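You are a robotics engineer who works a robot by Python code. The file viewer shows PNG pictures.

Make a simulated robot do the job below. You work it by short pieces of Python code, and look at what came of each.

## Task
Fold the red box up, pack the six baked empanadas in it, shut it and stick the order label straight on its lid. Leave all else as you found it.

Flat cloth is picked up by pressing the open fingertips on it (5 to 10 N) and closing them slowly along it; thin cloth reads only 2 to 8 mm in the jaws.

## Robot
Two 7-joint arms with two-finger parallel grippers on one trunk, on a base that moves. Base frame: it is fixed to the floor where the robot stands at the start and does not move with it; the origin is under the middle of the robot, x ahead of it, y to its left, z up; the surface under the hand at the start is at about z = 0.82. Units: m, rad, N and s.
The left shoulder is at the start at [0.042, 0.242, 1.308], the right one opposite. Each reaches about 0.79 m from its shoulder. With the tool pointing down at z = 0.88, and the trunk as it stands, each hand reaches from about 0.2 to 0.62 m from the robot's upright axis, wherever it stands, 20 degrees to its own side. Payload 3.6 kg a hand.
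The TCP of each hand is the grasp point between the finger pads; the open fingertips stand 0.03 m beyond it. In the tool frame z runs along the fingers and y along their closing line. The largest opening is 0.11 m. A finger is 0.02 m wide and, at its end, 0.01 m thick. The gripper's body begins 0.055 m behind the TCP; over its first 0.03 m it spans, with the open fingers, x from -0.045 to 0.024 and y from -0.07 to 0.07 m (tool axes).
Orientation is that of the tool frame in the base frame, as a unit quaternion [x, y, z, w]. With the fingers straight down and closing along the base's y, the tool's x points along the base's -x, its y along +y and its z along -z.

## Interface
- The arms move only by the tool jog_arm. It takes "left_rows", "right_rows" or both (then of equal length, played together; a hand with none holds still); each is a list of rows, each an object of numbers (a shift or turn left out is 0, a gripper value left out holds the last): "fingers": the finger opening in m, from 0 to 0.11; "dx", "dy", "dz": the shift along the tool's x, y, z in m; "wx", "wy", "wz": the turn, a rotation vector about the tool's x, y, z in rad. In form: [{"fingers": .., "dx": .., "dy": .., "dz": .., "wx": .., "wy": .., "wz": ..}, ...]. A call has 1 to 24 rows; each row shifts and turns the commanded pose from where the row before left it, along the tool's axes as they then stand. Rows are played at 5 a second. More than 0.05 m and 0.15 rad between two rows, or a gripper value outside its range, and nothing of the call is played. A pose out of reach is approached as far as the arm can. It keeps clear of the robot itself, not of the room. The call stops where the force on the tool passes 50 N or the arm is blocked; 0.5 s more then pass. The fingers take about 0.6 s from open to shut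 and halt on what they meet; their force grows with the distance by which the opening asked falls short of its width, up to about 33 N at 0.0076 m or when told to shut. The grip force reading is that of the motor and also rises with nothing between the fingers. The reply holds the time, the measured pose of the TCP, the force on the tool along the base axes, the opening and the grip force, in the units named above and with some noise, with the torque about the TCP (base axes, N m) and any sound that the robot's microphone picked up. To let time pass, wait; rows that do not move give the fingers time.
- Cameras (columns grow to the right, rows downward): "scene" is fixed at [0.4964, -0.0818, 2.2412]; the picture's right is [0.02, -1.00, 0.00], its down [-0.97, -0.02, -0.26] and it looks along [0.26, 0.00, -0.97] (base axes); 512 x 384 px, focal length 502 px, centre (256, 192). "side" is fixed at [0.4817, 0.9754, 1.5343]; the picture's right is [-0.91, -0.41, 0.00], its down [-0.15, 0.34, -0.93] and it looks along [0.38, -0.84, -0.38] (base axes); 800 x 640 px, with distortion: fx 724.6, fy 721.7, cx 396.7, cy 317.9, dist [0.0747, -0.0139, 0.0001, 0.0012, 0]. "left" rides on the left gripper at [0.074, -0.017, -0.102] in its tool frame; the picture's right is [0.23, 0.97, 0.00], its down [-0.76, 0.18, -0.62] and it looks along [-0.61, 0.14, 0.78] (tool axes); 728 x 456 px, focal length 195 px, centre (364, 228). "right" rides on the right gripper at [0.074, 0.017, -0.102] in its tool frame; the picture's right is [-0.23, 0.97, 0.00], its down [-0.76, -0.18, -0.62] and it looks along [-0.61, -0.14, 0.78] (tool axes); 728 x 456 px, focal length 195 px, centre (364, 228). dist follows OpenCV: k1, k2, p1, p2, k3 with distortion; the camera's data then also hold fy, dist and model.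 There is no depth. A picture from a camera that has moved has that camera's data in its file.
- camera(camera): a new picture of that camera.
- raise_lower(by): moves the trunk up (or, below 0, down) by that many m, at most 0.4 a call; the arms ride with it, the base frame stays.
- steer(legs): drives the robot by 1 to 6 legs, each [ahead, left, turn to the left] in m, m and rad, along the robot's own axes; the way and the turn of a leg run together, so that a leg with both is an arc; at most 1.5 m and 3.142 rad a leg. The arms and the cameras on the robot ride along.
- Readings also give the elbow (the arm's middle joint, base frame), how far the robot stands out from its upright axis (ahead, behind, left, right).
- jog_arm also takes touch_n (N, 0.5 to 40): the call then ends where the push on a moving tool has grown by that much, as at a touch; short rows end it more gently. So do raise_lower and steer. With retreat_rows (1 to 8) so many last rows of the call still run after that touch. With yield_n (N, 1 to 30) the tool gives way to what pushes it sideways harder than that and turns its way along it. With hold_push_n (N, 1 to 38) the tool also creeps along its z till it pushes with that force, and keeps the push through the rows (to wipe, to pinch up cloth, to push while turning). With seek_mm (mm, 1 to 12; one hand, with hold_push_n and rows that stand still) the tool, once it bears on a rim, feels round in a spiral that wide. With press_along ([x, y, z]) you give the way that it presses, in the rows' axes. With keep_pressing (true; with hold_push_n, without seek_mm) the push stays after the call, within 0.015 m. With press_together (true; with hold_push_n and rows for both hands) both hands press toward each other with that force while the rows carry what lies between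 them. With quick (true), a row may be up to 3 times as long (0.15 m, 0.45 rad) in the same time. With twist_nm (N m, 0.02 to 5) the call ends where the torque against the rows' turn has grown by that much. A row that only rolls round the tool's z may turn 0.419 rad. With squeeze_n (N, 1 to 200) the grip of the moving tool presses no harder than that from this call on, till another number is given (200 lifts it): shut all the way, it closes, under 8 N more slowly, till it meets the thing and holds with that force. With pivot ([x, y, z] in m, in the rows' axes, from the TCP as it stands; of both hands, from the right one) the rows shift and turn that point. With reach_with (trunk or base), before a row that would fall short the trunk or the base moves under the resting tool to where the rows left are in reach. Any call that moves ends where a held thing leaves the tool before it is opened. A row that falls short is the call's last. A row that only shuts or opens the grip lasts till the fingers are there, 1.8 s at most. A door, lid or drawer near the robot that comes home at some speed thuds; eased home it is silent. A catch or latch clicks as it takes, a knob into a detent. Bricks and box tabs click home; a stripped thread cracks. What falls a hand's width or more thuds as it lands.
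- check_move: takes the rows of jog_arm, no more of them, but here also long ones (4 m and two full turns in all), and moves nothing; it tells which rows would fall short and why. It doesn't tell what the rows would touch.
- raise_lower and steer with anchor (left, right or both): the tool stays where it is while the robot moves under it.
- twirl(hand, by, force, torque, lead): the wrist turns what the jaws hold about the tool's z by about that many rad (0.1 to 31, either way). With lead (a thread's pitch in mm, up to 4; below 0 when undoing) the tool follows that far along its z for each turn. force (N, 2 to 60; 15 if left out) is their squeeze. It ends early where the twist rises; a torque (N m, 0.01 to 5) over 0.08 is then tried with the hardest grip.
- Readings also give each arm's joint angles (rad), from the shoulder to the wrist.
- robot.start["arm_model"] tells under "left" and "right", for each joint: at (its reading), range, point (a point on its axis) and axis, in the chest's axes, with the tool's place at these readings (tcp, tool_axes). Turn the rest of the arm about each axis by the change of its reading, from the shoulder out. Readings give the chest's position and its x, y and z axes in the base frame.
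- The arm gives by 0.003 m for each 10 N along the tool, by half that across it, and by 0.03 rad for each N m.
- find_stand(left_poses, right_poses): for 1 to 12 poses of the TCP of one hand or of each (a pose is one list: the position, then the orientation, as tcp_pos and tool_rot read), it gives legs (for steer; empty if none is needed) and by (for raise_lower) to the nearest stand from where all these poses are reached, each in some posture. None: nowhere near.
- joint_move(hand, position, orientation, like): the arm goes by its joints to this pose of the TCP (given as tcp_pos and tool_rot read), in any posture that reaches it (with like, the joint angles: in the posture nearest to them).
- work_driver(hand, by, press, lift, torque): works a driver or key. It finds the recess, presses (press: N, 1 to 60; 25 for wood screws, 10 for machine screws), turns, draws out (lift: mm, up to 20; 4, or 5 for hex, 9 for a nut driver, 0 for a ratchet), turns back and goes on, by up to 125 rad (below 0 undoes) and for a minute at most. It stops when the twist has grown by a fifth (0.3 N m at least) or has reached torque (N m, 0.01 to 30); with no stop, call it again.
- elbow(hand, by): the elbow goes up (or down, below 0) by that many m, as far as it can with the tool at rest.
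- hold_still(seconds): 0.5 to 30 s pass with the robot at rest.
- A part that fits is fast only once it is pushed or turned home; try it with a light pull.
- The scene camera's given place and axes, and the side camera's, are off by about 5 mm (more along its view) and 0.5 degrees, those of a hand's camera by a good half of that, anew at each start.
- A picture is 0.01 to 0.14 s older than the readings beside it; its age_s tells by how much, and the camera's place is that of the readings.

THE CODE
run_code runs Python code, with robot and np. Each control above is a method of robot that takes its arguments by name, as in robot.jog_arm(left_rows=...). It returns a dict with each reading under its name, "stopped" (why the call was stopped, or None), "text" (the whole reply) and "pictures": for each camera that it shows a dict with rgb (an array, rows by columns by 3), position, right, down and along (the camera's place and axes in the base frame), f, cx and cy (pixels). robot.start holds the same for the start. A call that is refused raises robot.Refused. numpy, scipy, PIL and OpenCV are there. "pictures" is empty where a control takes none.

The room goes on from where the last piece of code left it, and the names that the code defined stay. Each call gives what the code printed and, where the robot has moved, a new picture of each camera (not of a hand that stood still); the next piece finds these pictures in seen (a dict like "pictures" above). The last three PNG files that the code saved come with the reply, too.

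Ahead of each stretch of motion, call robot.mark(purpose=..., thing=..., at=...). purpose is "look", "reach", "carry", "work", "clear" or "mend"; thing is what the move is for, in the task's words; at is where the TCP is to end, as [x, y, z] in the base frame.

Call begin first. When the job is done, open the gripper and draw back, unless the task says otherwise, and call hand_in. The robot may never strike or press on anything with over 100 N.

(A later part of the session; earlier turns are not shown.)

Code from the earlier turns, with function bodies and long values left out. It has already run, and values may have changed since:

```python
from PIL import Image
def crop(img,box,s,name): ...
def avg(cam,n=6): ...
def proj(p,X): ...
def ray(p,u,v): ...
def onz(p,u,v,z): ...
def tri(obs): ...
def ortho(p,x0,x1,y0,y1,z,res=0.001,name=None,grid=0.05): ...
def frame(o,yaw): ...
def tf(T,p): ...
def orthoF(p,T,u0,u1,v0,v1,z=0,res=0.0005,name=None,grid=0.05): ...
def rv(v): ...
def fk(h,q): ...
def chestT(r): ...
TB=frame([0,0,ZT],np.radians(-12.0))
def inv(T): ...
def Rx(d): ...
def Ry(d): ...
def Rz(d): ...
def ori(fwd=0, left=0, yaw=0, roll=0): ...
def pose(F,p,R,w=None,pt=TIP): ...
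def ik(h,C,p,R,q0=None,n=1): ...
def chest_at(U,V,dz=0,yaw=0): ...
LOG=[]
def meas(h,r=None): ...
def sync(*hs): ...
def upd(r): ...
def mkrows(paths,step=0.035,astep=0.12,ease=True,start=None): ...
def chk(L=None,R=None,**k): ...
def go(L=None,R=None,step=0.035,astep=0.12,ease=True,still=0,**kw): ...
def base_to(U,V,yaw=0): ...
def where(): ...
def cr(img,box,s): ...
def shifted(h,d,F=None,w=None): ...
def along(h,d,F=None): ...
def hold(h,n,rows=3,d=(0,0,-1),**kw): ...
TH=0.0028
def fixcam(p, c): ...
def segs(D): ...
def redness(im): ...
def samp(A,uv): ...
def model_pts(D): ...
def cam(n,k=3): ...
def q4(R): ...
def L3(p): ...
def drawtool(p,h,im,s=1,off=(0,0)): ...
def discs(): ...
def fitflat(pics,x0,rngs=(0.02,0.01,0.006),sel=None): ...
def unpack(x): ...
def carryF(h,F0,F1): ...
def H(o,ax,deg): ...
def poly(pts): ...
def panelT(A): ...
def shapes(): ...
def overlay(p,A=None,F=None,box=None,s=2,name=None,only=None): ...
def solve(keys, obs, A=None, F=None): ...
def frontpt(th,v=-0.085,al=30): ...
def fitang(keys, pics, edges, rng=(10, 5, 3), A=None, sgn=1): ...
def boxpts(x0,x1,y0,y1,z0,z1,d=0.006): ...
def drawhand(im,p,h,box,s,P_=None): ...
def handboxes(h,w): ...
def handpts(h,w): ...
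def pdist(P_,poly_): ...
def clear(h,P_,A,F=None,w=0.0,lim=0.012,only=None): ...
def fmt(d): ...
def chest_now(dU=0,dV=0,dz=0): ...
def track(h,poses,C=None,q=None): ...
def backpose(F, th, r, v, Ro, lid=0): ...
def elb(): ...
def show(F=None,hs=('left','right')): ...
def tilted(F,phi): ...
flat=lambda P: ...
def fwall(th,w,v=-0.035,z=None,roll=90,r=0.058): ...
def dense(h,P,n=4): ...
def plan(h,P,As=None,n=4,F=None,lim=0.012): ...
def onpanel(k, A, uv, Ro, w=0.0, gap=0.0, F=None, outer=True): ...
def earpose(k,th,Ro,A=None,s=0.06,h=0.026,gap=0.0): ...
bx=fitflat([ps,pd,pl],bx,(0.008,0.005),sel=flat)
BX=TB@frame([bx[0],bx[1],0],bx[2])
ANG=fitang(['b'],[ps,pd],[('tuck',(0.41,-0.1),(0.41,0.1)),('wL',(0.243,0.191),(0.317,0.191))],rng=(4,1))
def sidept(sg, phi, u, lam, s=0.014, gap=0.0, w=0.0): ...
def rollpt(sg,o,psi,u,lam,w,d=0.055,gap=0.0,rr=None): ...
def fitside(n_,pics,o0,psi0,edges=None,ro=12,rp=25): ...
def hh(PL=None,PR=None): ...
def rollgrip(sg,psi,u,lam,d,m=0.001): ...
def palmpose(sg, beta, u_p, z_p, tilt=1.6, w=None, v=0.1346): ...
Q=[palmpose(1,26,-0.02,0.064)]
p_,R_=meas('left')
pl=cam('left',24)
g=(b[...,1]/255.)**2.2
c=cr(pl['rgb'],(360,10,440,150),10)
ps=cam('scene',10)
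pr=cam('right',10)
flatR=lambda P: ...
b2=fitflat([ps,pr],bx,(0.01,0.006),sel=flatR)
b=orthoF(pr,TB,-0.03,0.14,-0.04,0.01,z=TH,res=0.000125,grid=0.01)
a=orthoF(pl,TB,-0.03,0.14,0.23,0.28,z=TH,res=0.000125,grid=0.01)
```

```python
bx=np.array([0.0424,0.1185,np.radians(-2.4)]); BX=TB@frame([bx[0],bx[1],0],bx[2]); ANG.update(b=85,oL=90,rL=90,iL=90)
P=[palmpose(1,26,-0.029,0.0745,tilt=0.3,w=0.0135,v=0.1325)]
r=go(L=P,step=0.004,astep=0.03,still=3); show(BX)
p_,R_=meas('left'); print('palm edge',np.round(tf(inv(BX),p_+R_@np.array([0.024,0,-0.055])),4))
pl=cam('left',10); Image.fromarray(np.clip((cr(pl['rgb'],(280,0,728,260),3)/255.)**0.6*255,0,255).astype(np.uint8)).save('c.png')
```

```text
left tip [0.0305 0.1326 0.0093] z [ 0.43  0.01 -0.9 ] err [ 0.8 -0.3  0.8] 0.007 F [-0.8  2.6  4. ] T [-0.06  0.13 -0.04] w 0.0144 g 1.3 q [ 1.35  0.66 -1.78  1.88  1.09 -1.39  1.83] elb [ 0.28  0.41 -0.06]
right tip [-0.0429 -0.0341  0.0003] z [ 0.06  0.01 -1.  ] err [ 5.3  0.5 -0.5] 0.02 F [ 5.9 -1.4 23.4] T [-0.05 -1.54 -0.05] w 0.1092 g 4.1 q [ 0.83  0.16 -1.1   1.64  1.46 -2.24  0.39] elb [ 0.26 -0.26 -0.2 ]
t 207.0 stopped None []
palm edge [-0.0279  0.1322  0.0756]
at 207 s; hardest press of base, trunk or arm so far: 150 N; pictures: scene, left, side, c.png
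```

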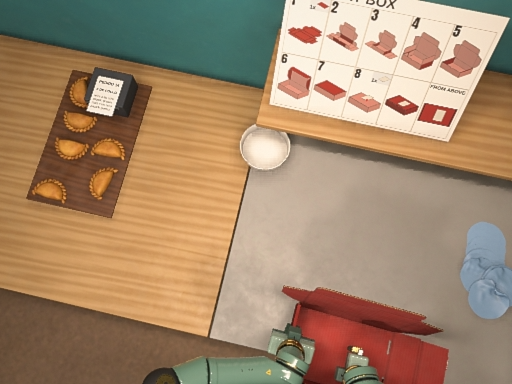

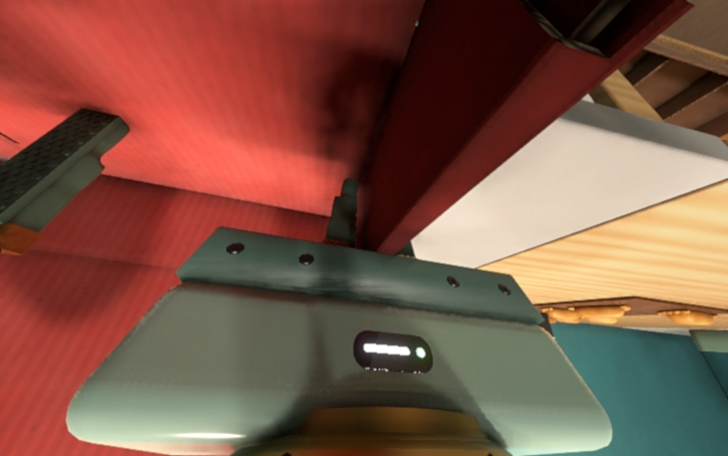

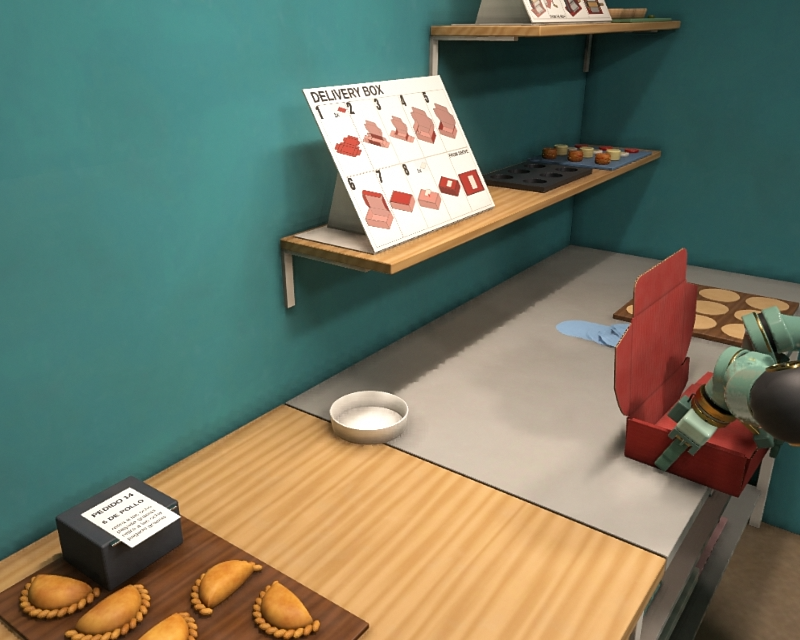

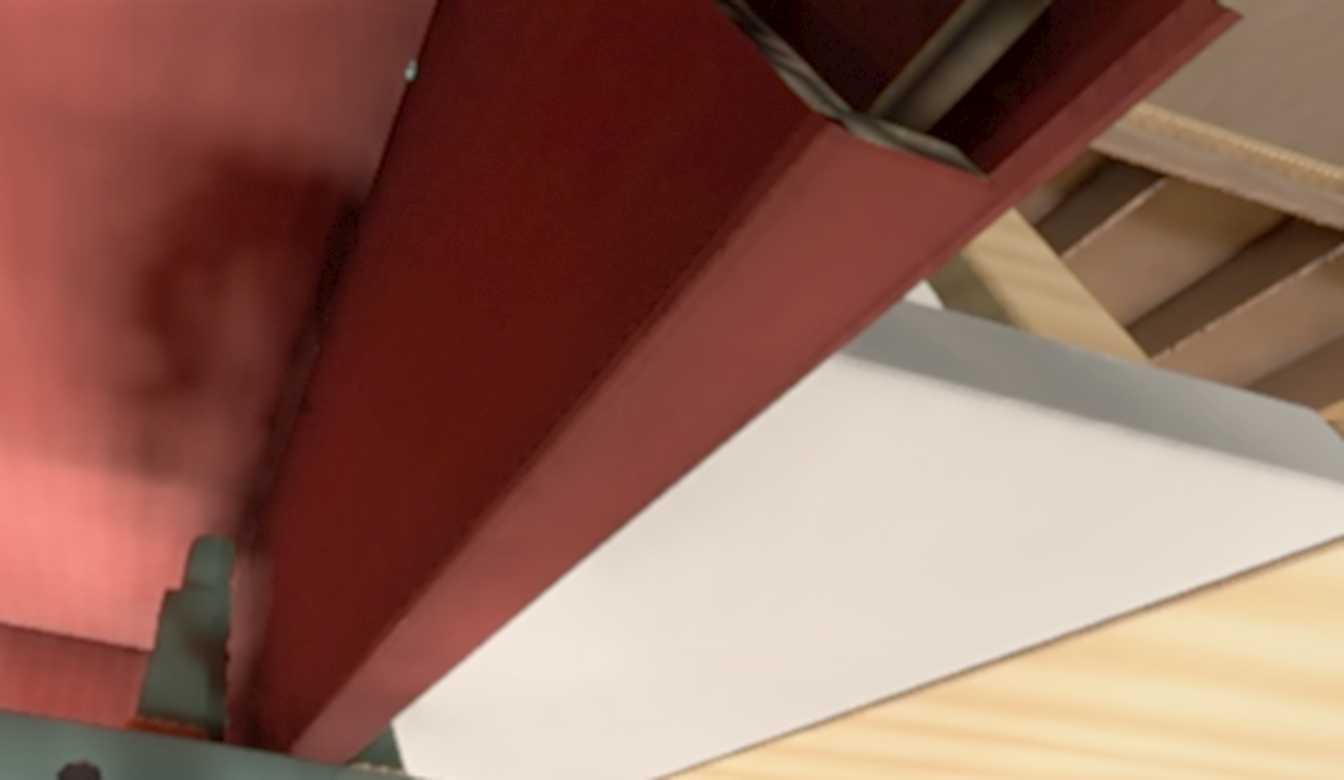

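```python
import re
for i,t in enumerate(LOG):
    if t and re.search('click|sound|heard|thud',t): print(i,len(LOG),[l for l in t.split('\n') if re.search('click|sound|heard|thud|^t:',l)])
print(LOG[-1])
pl=cam('left',24)
c=cr(pl['rgb'],(340,0,440,200),7); Image.fromarray(np.clip((c/255.)**0.4*255,0,255).astype(np.uint8)).save('b.png')
```

```text
t: 207.0
left_tcp_pos: [0.4924, -0.1795, 0.8564]
left_tool_rot: [0.122, 0.967, -0.025, 0.22]
left_ft_force: [-0.1, 2.7, 4.0]
left_mean force: [-0.97, 2.85, 3.81]
left_ft_torque: [-0.03, 0.14, -0.04]
left_width: 0.0144
left_gripper_force: 1.3
left_joint angles: [1.347, 0.661, -1.784, 1.883, 1.094, -1.386, 1.827]
left_elbow: [0.3716, 0.1086, 1.1262]
right_tcp_pos: [0.3908, -0.3255, 0.8503]
right_tool_rot: [-0.624, 0.781, -0.021, 0.019]
right_ft_force: [5.4, -2.8, 23.4]
right_mean force: [5.87, -3.02, 23.3]
right_still pressing with: 24
right_ft_torque: [-0.43, -1.48, -0.05]
right_width: 0.1092
right_gripper_force: 4.1
right_joint angles: [0.829, 0.161, -1.103, 1.642, 1.464, -2.239, 0.393]
right_elbow: [0.2032, -0.544, 0.9912]
left joints allow a turn about the tool's z of: [5.236, -2.269]
trunk travel left (down, up): [-0.334, 0.429]
robot x, y, heading: [-0.0139, -0.2289, -0.208]
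stands out: [0.508, 0.282, 0.478, 0.331]
chest position: [0.0269, -0.2372, 1.2227]
chest axes: [[0.9716, -0.2056, -0.1172], [0.207, 0.9783, -0.0001], [0.1147, -0.0241, 0.9931]]
hardest press of base, trunk or arm so far: 150 N
stops so far: 1
at 207 s; hardest press of base, trunk or arm so far: 150 N; pictures: b.png
```

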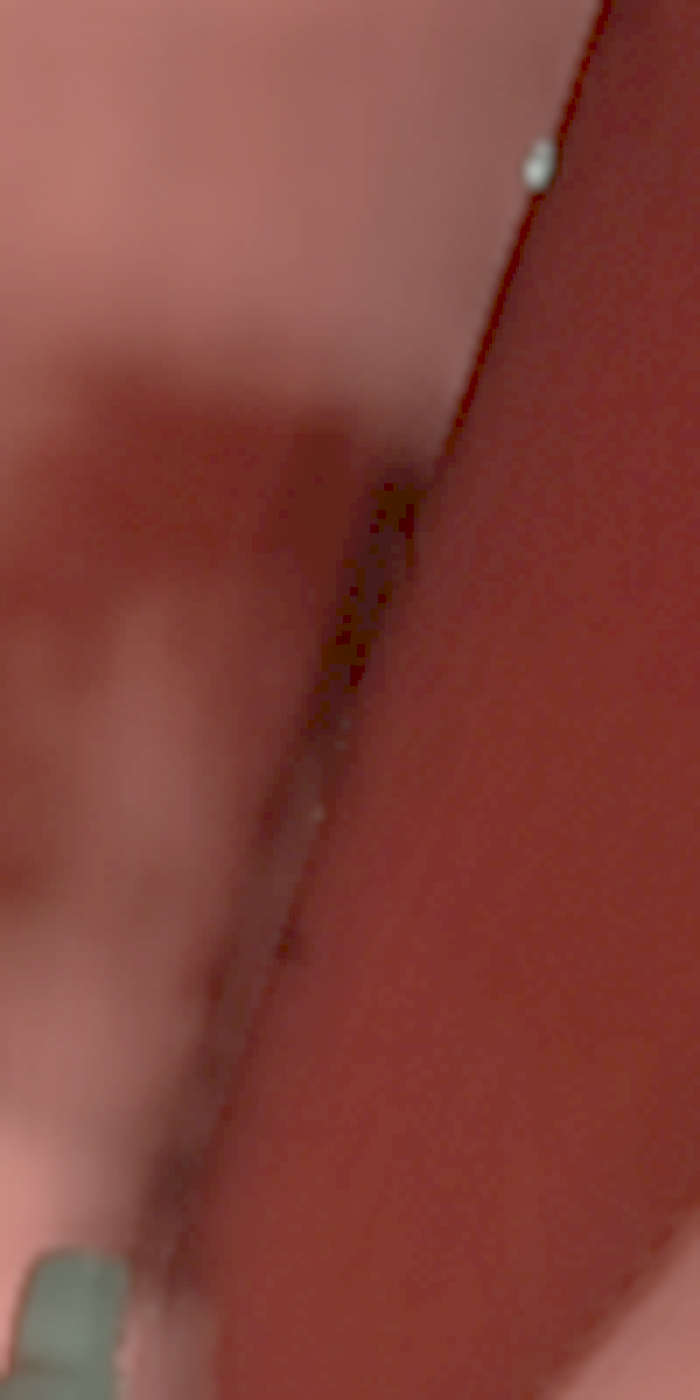

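```python
P=[palmpose(1,27,-0.029,0.0735,tilt=4.0,w=0.021,v=0.1315),palmpose(1,27,-0.029,0.062,tilt=4.0,w=None,v=0.1315)]
r=go(L=P,step=0.003,astep=0.03,still=3); show(BX)
p_,R_=meas('left'); print('palm edge',np.round(tf(inv(BX),p_+R_@np.array([0.024,0,-0.055])),4))
pl=cam('left',10); Image.fromarray(np.clip((cr(pl['rgb'],(280,0,728,260),3)/255.)**0.6*255,0,255).astype(np.uint8)).save('c.png')
```

```text
left tip [0.031  0.1358 0.0078] z [ 0.44  0.05 -0.9 ] err [ 0.5  0.1 10.7] 0.021 F [-1.   6.  26.6] T [-0.31  0.84 -0.27] w 0.0211 g 0.0 q [ 1.35  0.64 -1.79  1.87  1.1  -1.44  1.84] elb [ 0.28  0.4  -0.07]
right tip [-0.0426 -0.0338 -0.    ] z [ 0.06  0.   -1.  ] err [ 5.5  0.9 -0.9] 0.026 F [ 8.6  0.2 24. ] T [-0.01 -1.61 -0.08] w 0.1094 g 5.2 q [ 0.83  0.16 -1.1   1.64  1.46 -2.23  0.39] elb [ 0.26 -0.27 -0.2 ]
t 209.7 stopped None []
palm edge [-0.0279  0.1323  0.0735]
at 210 s; hardest press of base, trunk or arm so far: 150 N; pictures: scene, left, side, c.png
```

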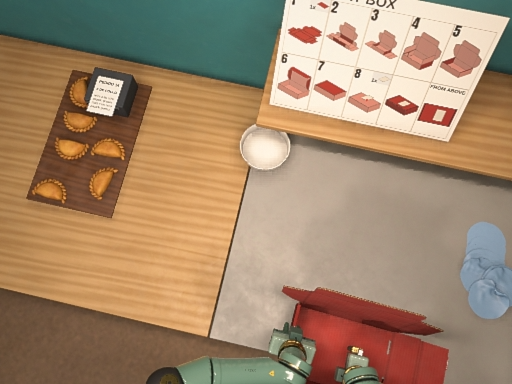

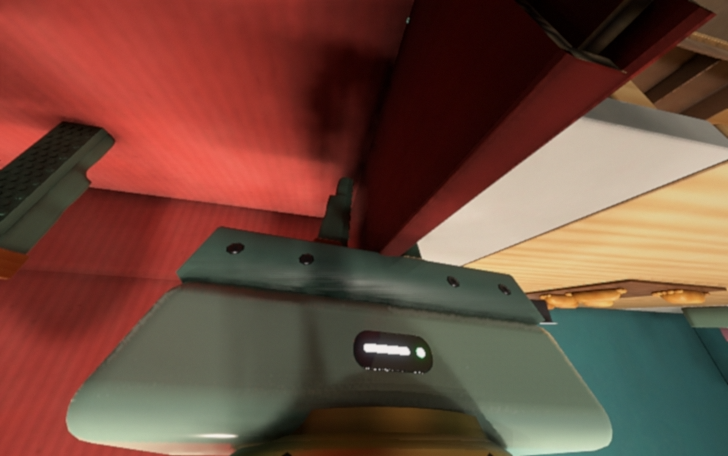

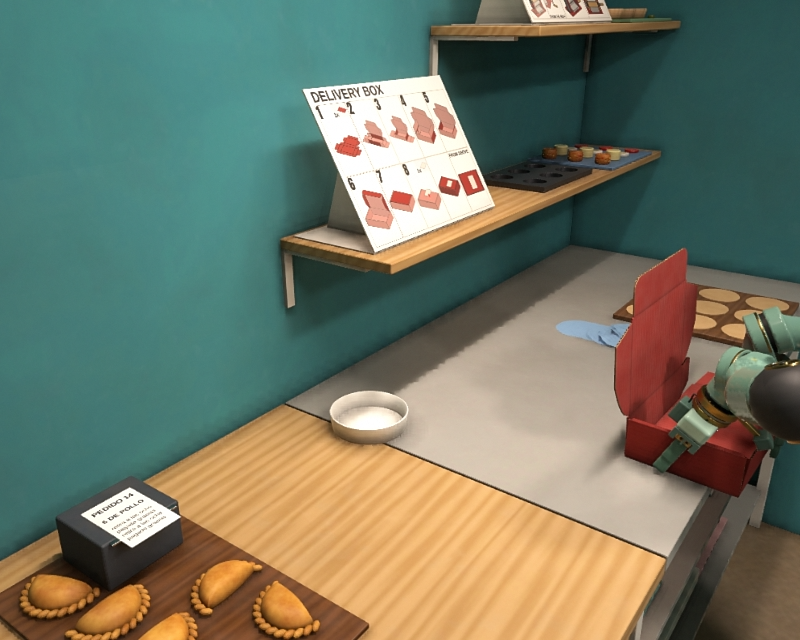

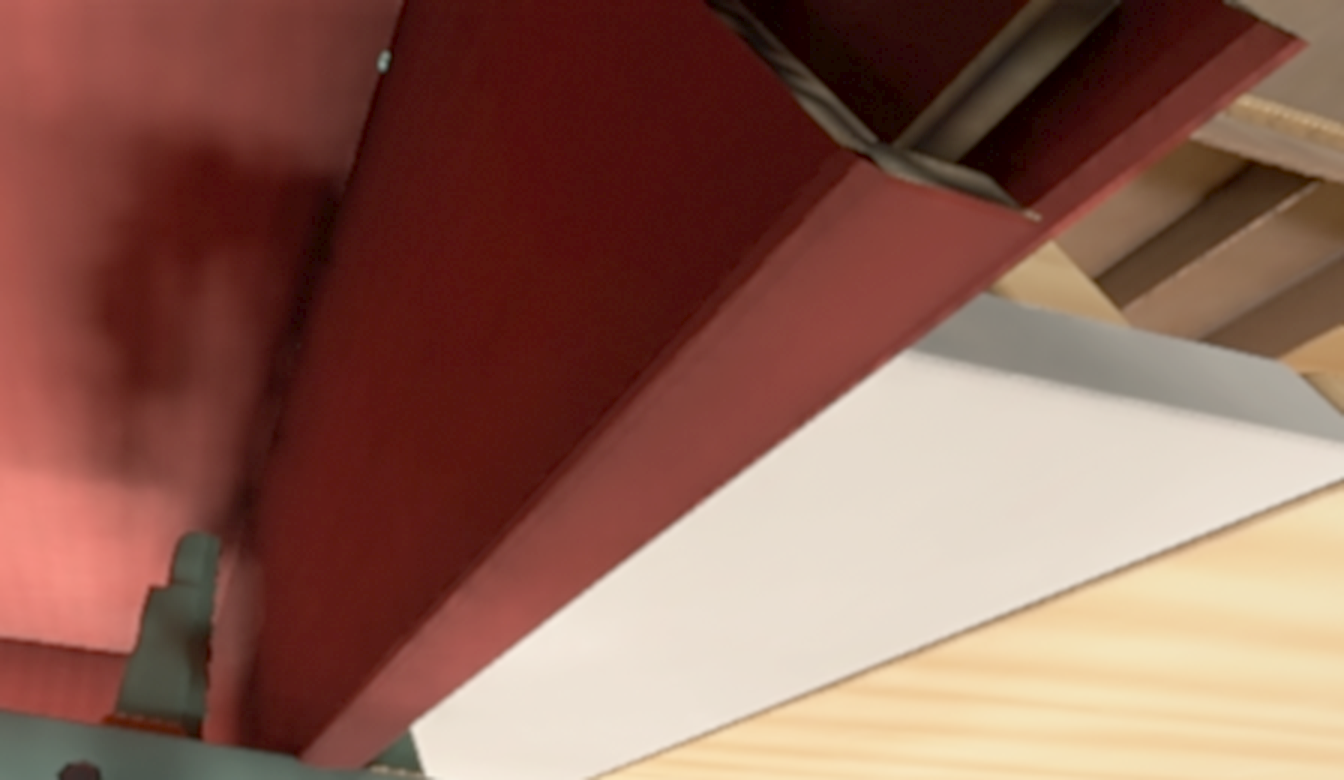

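```python
P=[palmpose(1,25,-0.029,0.09,tilt=2.0,w=0.03,v=0.1325),pose(BX,[0.012,0.134,0.06],ori(12,0),0.03),pose(BX,[0.005,0.132,0.095],ori(5,0),0.03),pose(BX,[0.005,0.105,0.102],ori(3,6),0.02)]
print([round(hh(x),3) for x in P])
robot.mark(purpose='clear',thing='left wall of the red box',at=[float(x) for x in P[-1][0]])
r=go(L=P,step=0.025); show(BX)
pl=cam('left',16); pd=cam('side',6); ps=cam('scene',6)
Image.fromarray(np.clip((cr(pl['rgb'],(300,60,560,260),5)/255.)**0.6*255,0,255).astype(np.uint8)).save('c.png')
overlay(pd,box=(590,380,790,510),s=7,name='b.png'); overlay(ps,box=(260,270,400,384),s=8,name='a.png');
```

```text
[np.float64(0.065), np.float64(0.068), np.float64(0.07), np.float64(0.034)]
left tip [0.0039 0.1044 0.1027] z [ 0.05  0.11 -0.99] err [-1.1 -0.7  0.7] 0.004 F [ 0.7 -0.8 -0.5] T [0.02 0.   0.02] w 0.02 g 0.2 q [ 1.65  0.49 -1.77  1.76  1.95 -1.74  1.78] elb [0.31 0.37 0.01]
right tip [-0.0424 -0.0337  0.0003] z [ 0.06  0.01 -1.  ] err [ 5.8  0.9 -0.6] 0.021 F [ 4.  -2.2 24.5] T [-0.03 -1.56 -0.09] w 0.1086 g 2.8 q [ 0.83  0.16 -1.1   1.64  1.46 -2.24  0.39] elb [ 0.26 -0.27 -0.2 ]
t 211.6 stopped None []
at 212 s; hardest press of base, trunk or arm so far: 150 N; pictures: scene, left, side, c.png, b.png, a.png
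```

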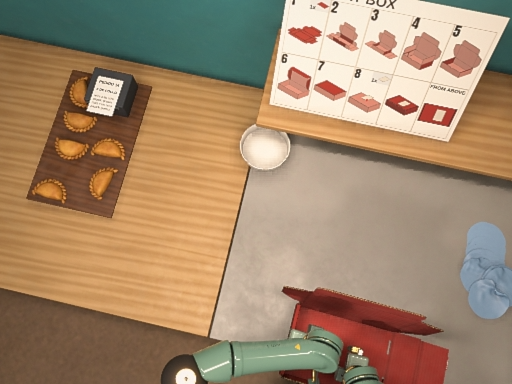

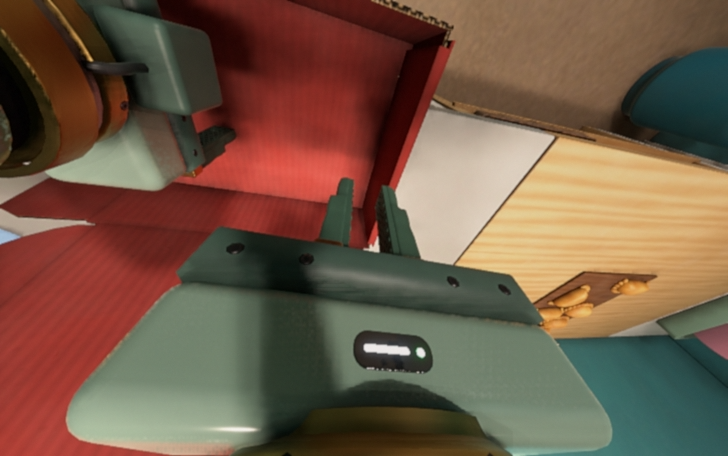

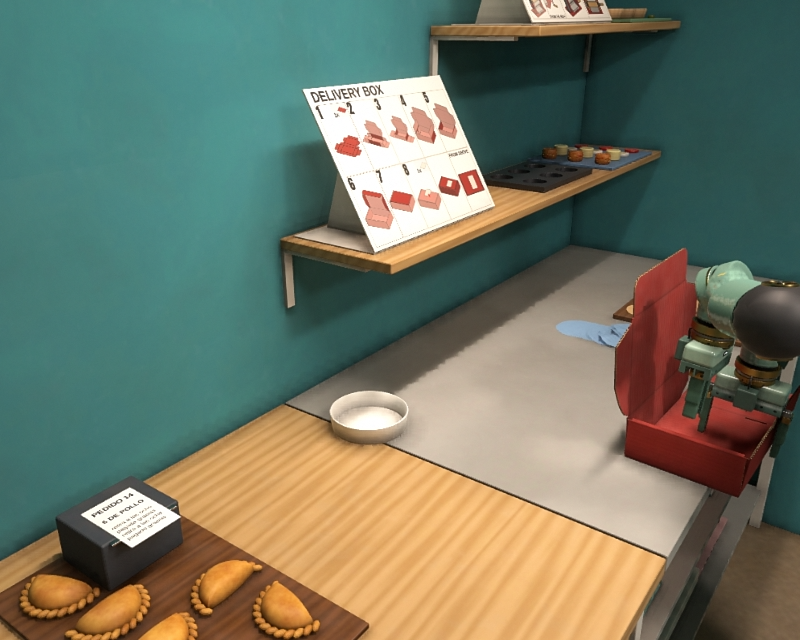

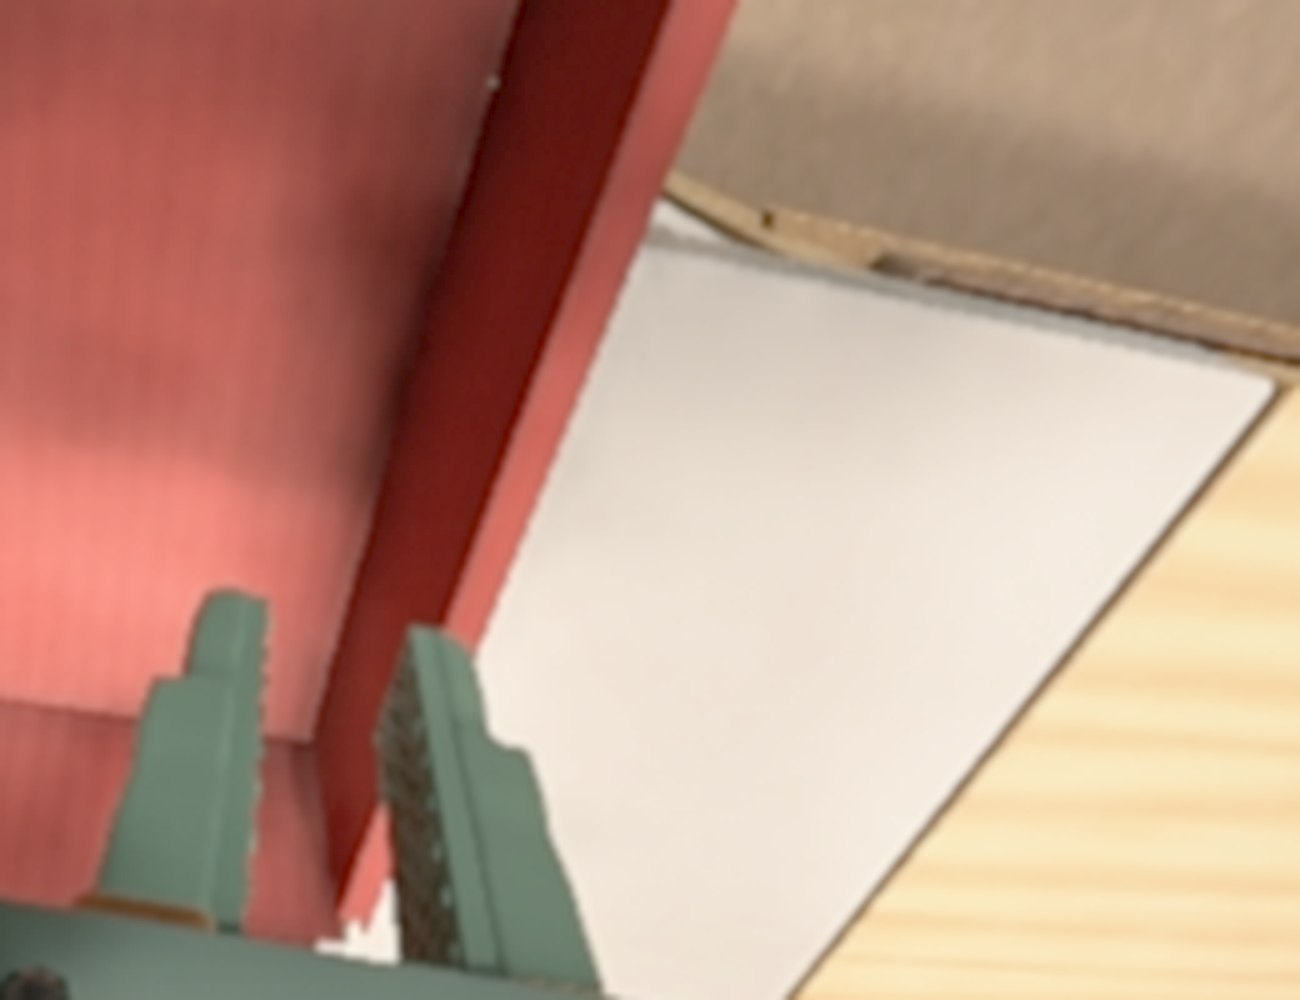

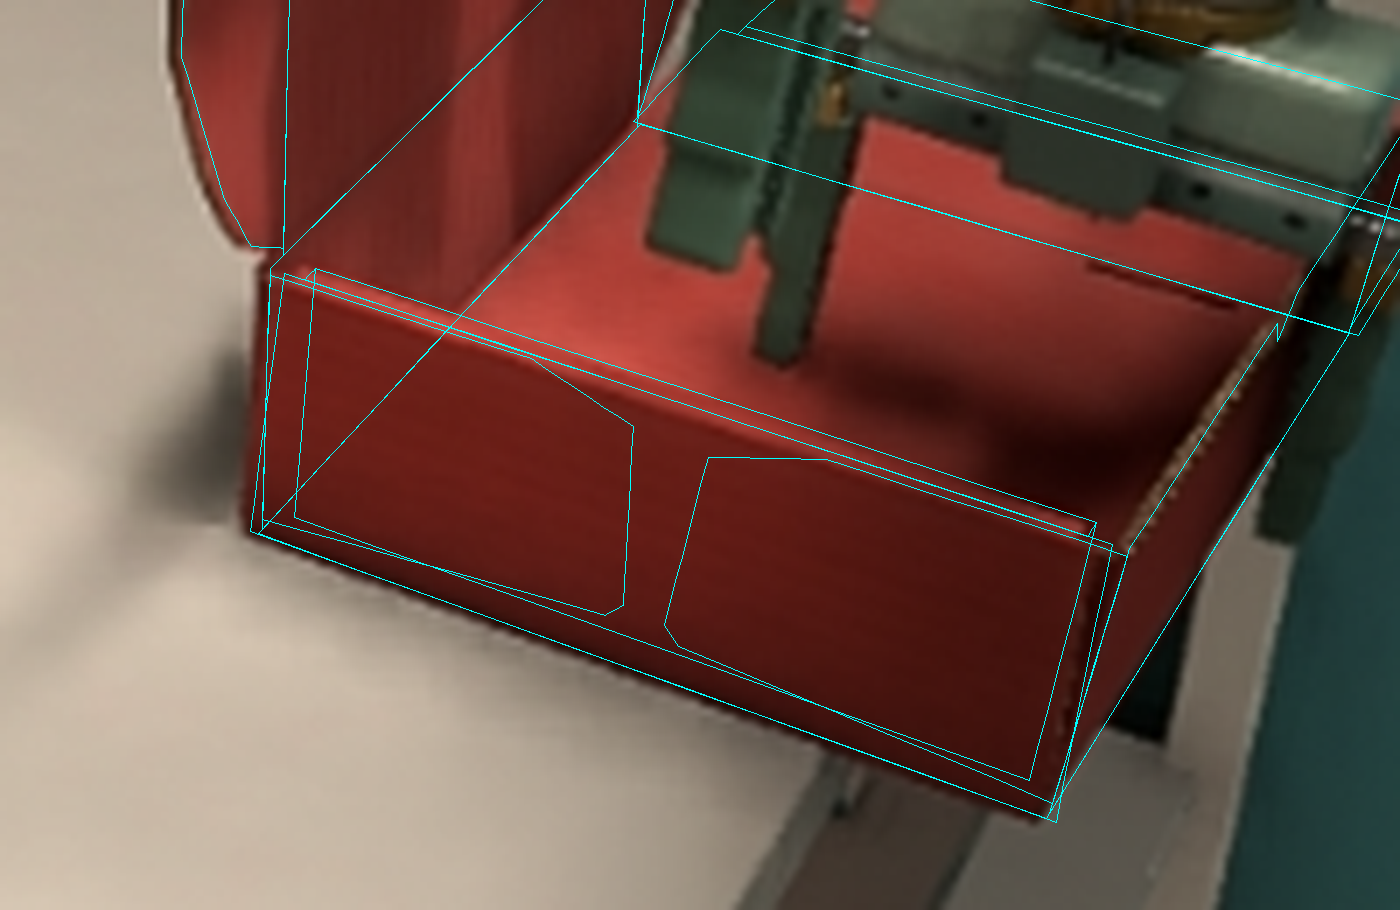

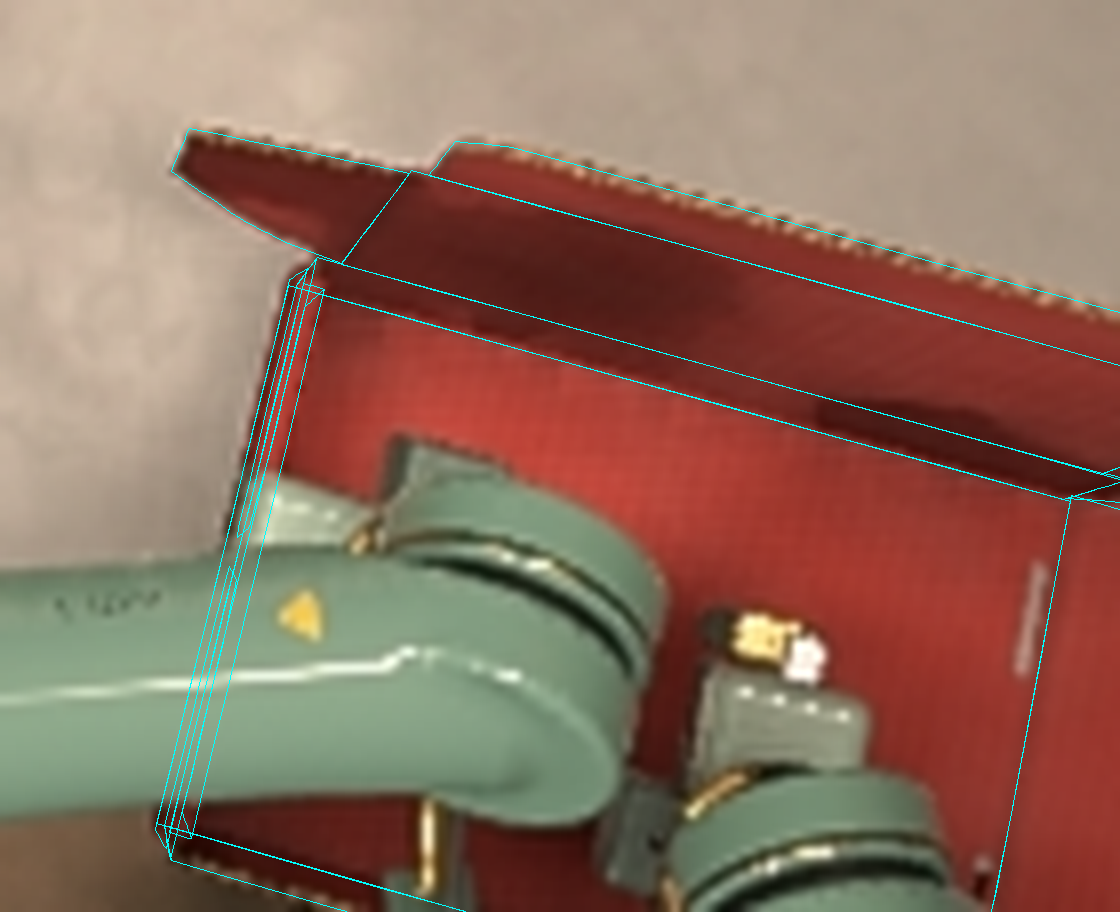

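```python
P=[pose(BX,[0.002,0.122,0.09],ori(2,3),0.0),pose(BX,[0.0,0.1245,0.080],ori(2,3),0.0),pose(BX,[0.0,0.1245,0.066],ori(2,3),0.0)]
robot.mark(purpose='work',thing='top of the left inner wall',at=[float(x) for x in P[-1][0]])
r=go(L=P[:2],step=0.012); show(BX,['left'])
r=go(L=P[2:],step=0.003,ease=False,still=3); show(BX)
pl=cam('left',16)
Image.fromarray(np.clip((cr(pl['rgb'],(300,20,560,260),5)/255.)**0.6*255,0,255).astype(np.uint8)).save('c.png')
```

```text
left tip [-0.001   0.1253  0.0799] z [ 0.04  0.05 -1.  ] err [-1.   0.8 -0.1] 0.005 F [ 0.2 -0.4  0.2] T [-0.   -0.03  0.04] w 0.0 g 25.2 q [ 1.58  0.58 -1.75  1.78  1.88 -1.67  1.69] elb [ 0.29  0.39 -0.  ]
t 212.8 stopped None []
left tip [0.0007 0.1216 0.0691] z [ 0.04  0.05 -1.  ] err [ 0.6 -2.8  3.1] 0.004 F [ 1.1 -3.8  3.1] T [-0.09  0.01 -0.03] w 0.0 g 25.6 q [ 1.55  0.57 -1.75  1.76  1.85 -1.65  1.68] elb [ 0.3   0.39 -0.01]
right tip [-0.0426 -0.0336  0.0003] z [ 0.06  0.   -1.  ] err [ 5.6  1.  -0.6] 0.022 F [ 5.5 -0.8 24.9] T [ 0.02 -1.57  0.  ] w 0.1087 g 3.4 q [ 0.83  0.16 -1.1   1.64  1.47 -2.24  0.4 ] elb [ 0.26 -0.26 -0.2 ]
t 214.4 stopped None []
at 214 s; hardest press of base, trunk or arm so far: 150 N; pictures: scene, left, side, c.png
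```

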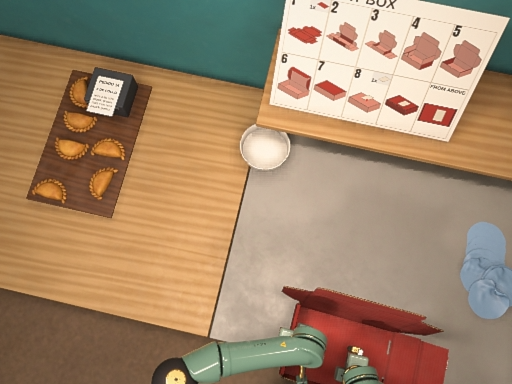

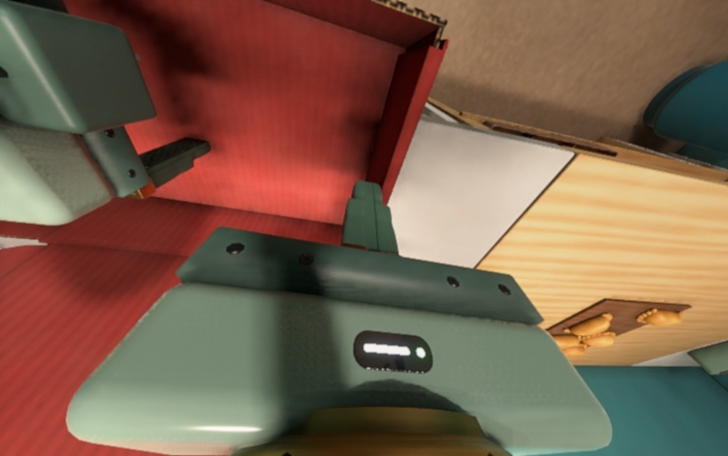

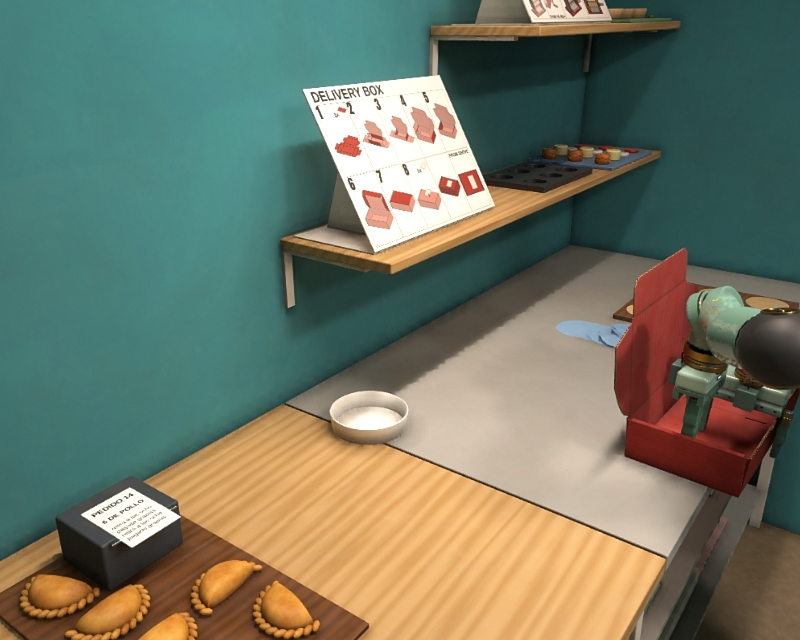

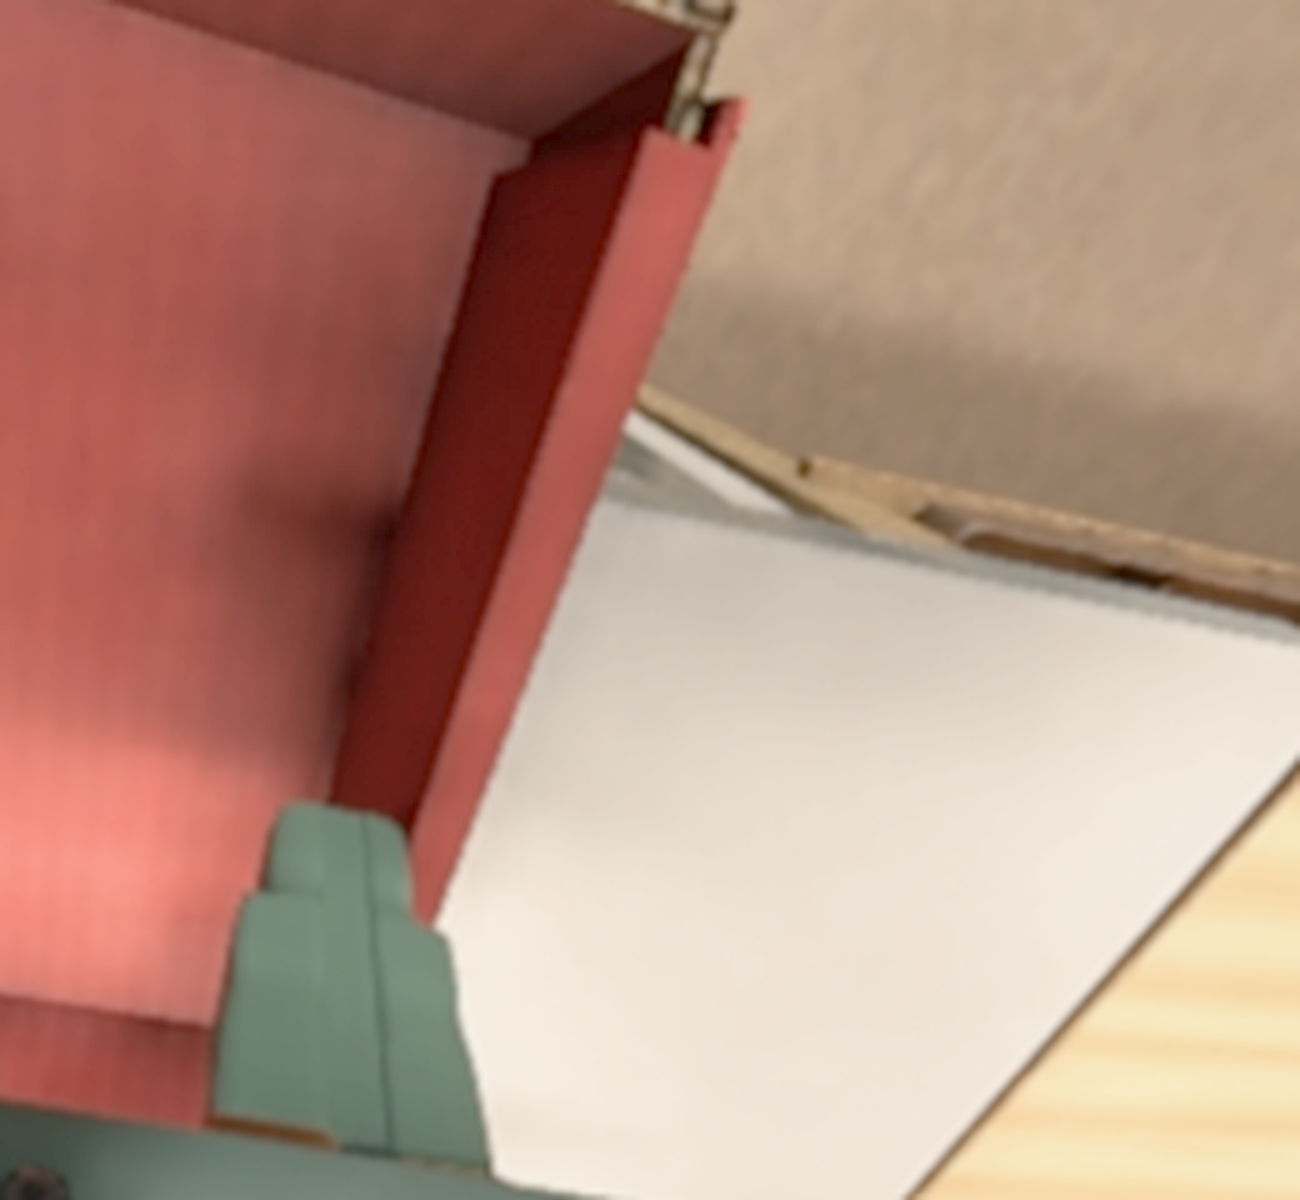

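```python
keys=set()
for t in LOG:
    if t:
        for l in t.split('\n'): keys.add(l.split(':')[0][:70])
print(sorted(keys))
x=robot.camera(camera='left'); print(x['text']); print(x.keys())
print(robot.start['text'][:3000])
```

```text
['chest axes', 'chest position', 'hardest press of base, trunk or arm so far', "left joints allow a turn about the tool's z of", 'left_elbow', 'left_ft_force', 'left_ft_torque', 'left_gripper_force', 'left_joint angles', 'left_mean force', 'left_still pressing with', 'left_tcp_pos', 'left_tool_rot', 'left_width', "right joints allow a turn about the tool's z of", 'right_elbow', 'right_ft_force', 'right_ft_torque', 'right_gripper_force', 'right_joint angles', 'right_mean force', 'right_still pressing with', 'right_tcp_pos', 'right_tool_rot', 'right_width', 'robot x, y, heading', 'stands out', 'stopped in row 12 (right hand)', 'stopped in row 3 (left hand)', 'stopped in row 4 (left hand)', 'stopped in row 4 (right hand)', 'stopped in row 5 (right hand)', 'stopped in row 9 (right hand)', 'stops so far', 't', 'the left upper arm leant on something, up to 152 N', 'the left upper arm leant on something, up to 25 N', 'trunk travel left (down, up)']
taken
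dict_keys(['stopped', 'text', 'taken', 'pictures'])
t: 0.0
left_tcp_pos: [0.3873, 0.3304, 1.0008]
left_tool_rot: [0.0, 1.0, 0.0, 0.0]
left_ft_force: [-0.1, 1.0, 0.5]
left_ft_torque: [0.01, 0.01, -0.02]
left_width: 0.1101
left_gripper_force: 0.2
left_joint angles: [0.707, 1.08, -0.829, 1.997, 1.827, -1.988, 1.407]
left_elbow: [0.1568, 0.5069, 1.1872]
right_tcp_pos: [0.3549, -0.397, 1.0415]
right_tool_rot: [-0.001, 1.0, 0.0, 0.0]
right_ft_force: [-0.1, 0.7, 0.5]
right_ft_torque: [0.02, 0.03, 0.01]
right_width: 0.1101
right_gripper_force: 0.0
right_joint angles: [0.227, 0.848, 0.021, 2.068, 2.834, 2.861, 2.248]
right_elbow: [0.1047, -0.4777, 1.1108]
trunk travel left (down, up): [-0.422, 0.341]
robot x, y, heading: [0.0025, -0.0027, -0.003]
stands out: [0.438, 0.274, 0.583, 0.552]
chest position: [0.0222, 0.0005, 1.3087]
chest axes: [[0.9982, 0.0, -0.0607], [0.0, 1.0, 0.0], [0.0607, 0.0, 0.9982]]
at 214 s; hardest press of base, trunk or arm so far: 150 N; pictures: none, as the robot has not moved
```

```python
Rp=ori(2,8)
P=[pose(BX,[0.0,0.122,0.082],ori(2,5),0.0),pose(BX,[0.0,0.1315,0.082],Rp,0.0),pose(BX,[0.0,0.1315,0.078],Rp,0.0)]
print([round(hh(x),3) for x in P])
r=go(L=P,step=0.009); show(BX,['left'])
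r=go(L=[pose(BX,[0.0,0.1315,0.0635],Rp,0.0)],step=0.003,ease=False,still=3); show(BX)
pl=cam('left',16)
Image.fromarray(np.clip((cr(pl['rgb'],(300,20,560,260),5)/255.)**0.6*255,0,255).astype(np.uint8)).save('c.png')
```

```text
[np.float64(0.05), np.float64(0.053), np.float64(0.053)]
left tip [0.0005 0.1304 0.0772] z [ 0.03  0.14 -0.99] err [ 0.5 -1.1 -0.8] 0.003 F [0.4 0.3 0.1] T [ 0.01 -0.01  0.  ] w 0.0 g 25.5 q [ 1.6   0.54 -1.79  1.76  1.9  -1.73  1.74] elb [0.31 0.38 0.  ]
t 216.2 stopped None []
left tip [0.0005 0.1308 0.075 ] z [ 0.03  0.14 -0.99] err [ 0.7 -0.7 11.5] 0.007 F [-3.   1.3 28.5] T [0.15 0.3  0.01] w 0.0 g 26.3 q [ 1.6   0.53 -1.79  1.74  1.9  -1.73  1.74] elb [0.31 0.37 0.  ]
right tip [-0.0431 -0.0335  0.0003] z [ 0.06  0.   -1.  ] err [ 5.1  1.2 -0.6] 0.022 F [ 8.6  1.2 22.7] T [ 0.04 -1.52 -0.02] w 0.1096 g 4.9 q [ 0.83  0.16 -1.1   1.64  1.46 -2.24  0.39] elb [ 0.26 -0.26 -0.2 ]
t 217.9 stopped None []
at 218 s; hardest press of base, trunk or arm so far: 150 N; pictures: scene, left, side, c.png
```

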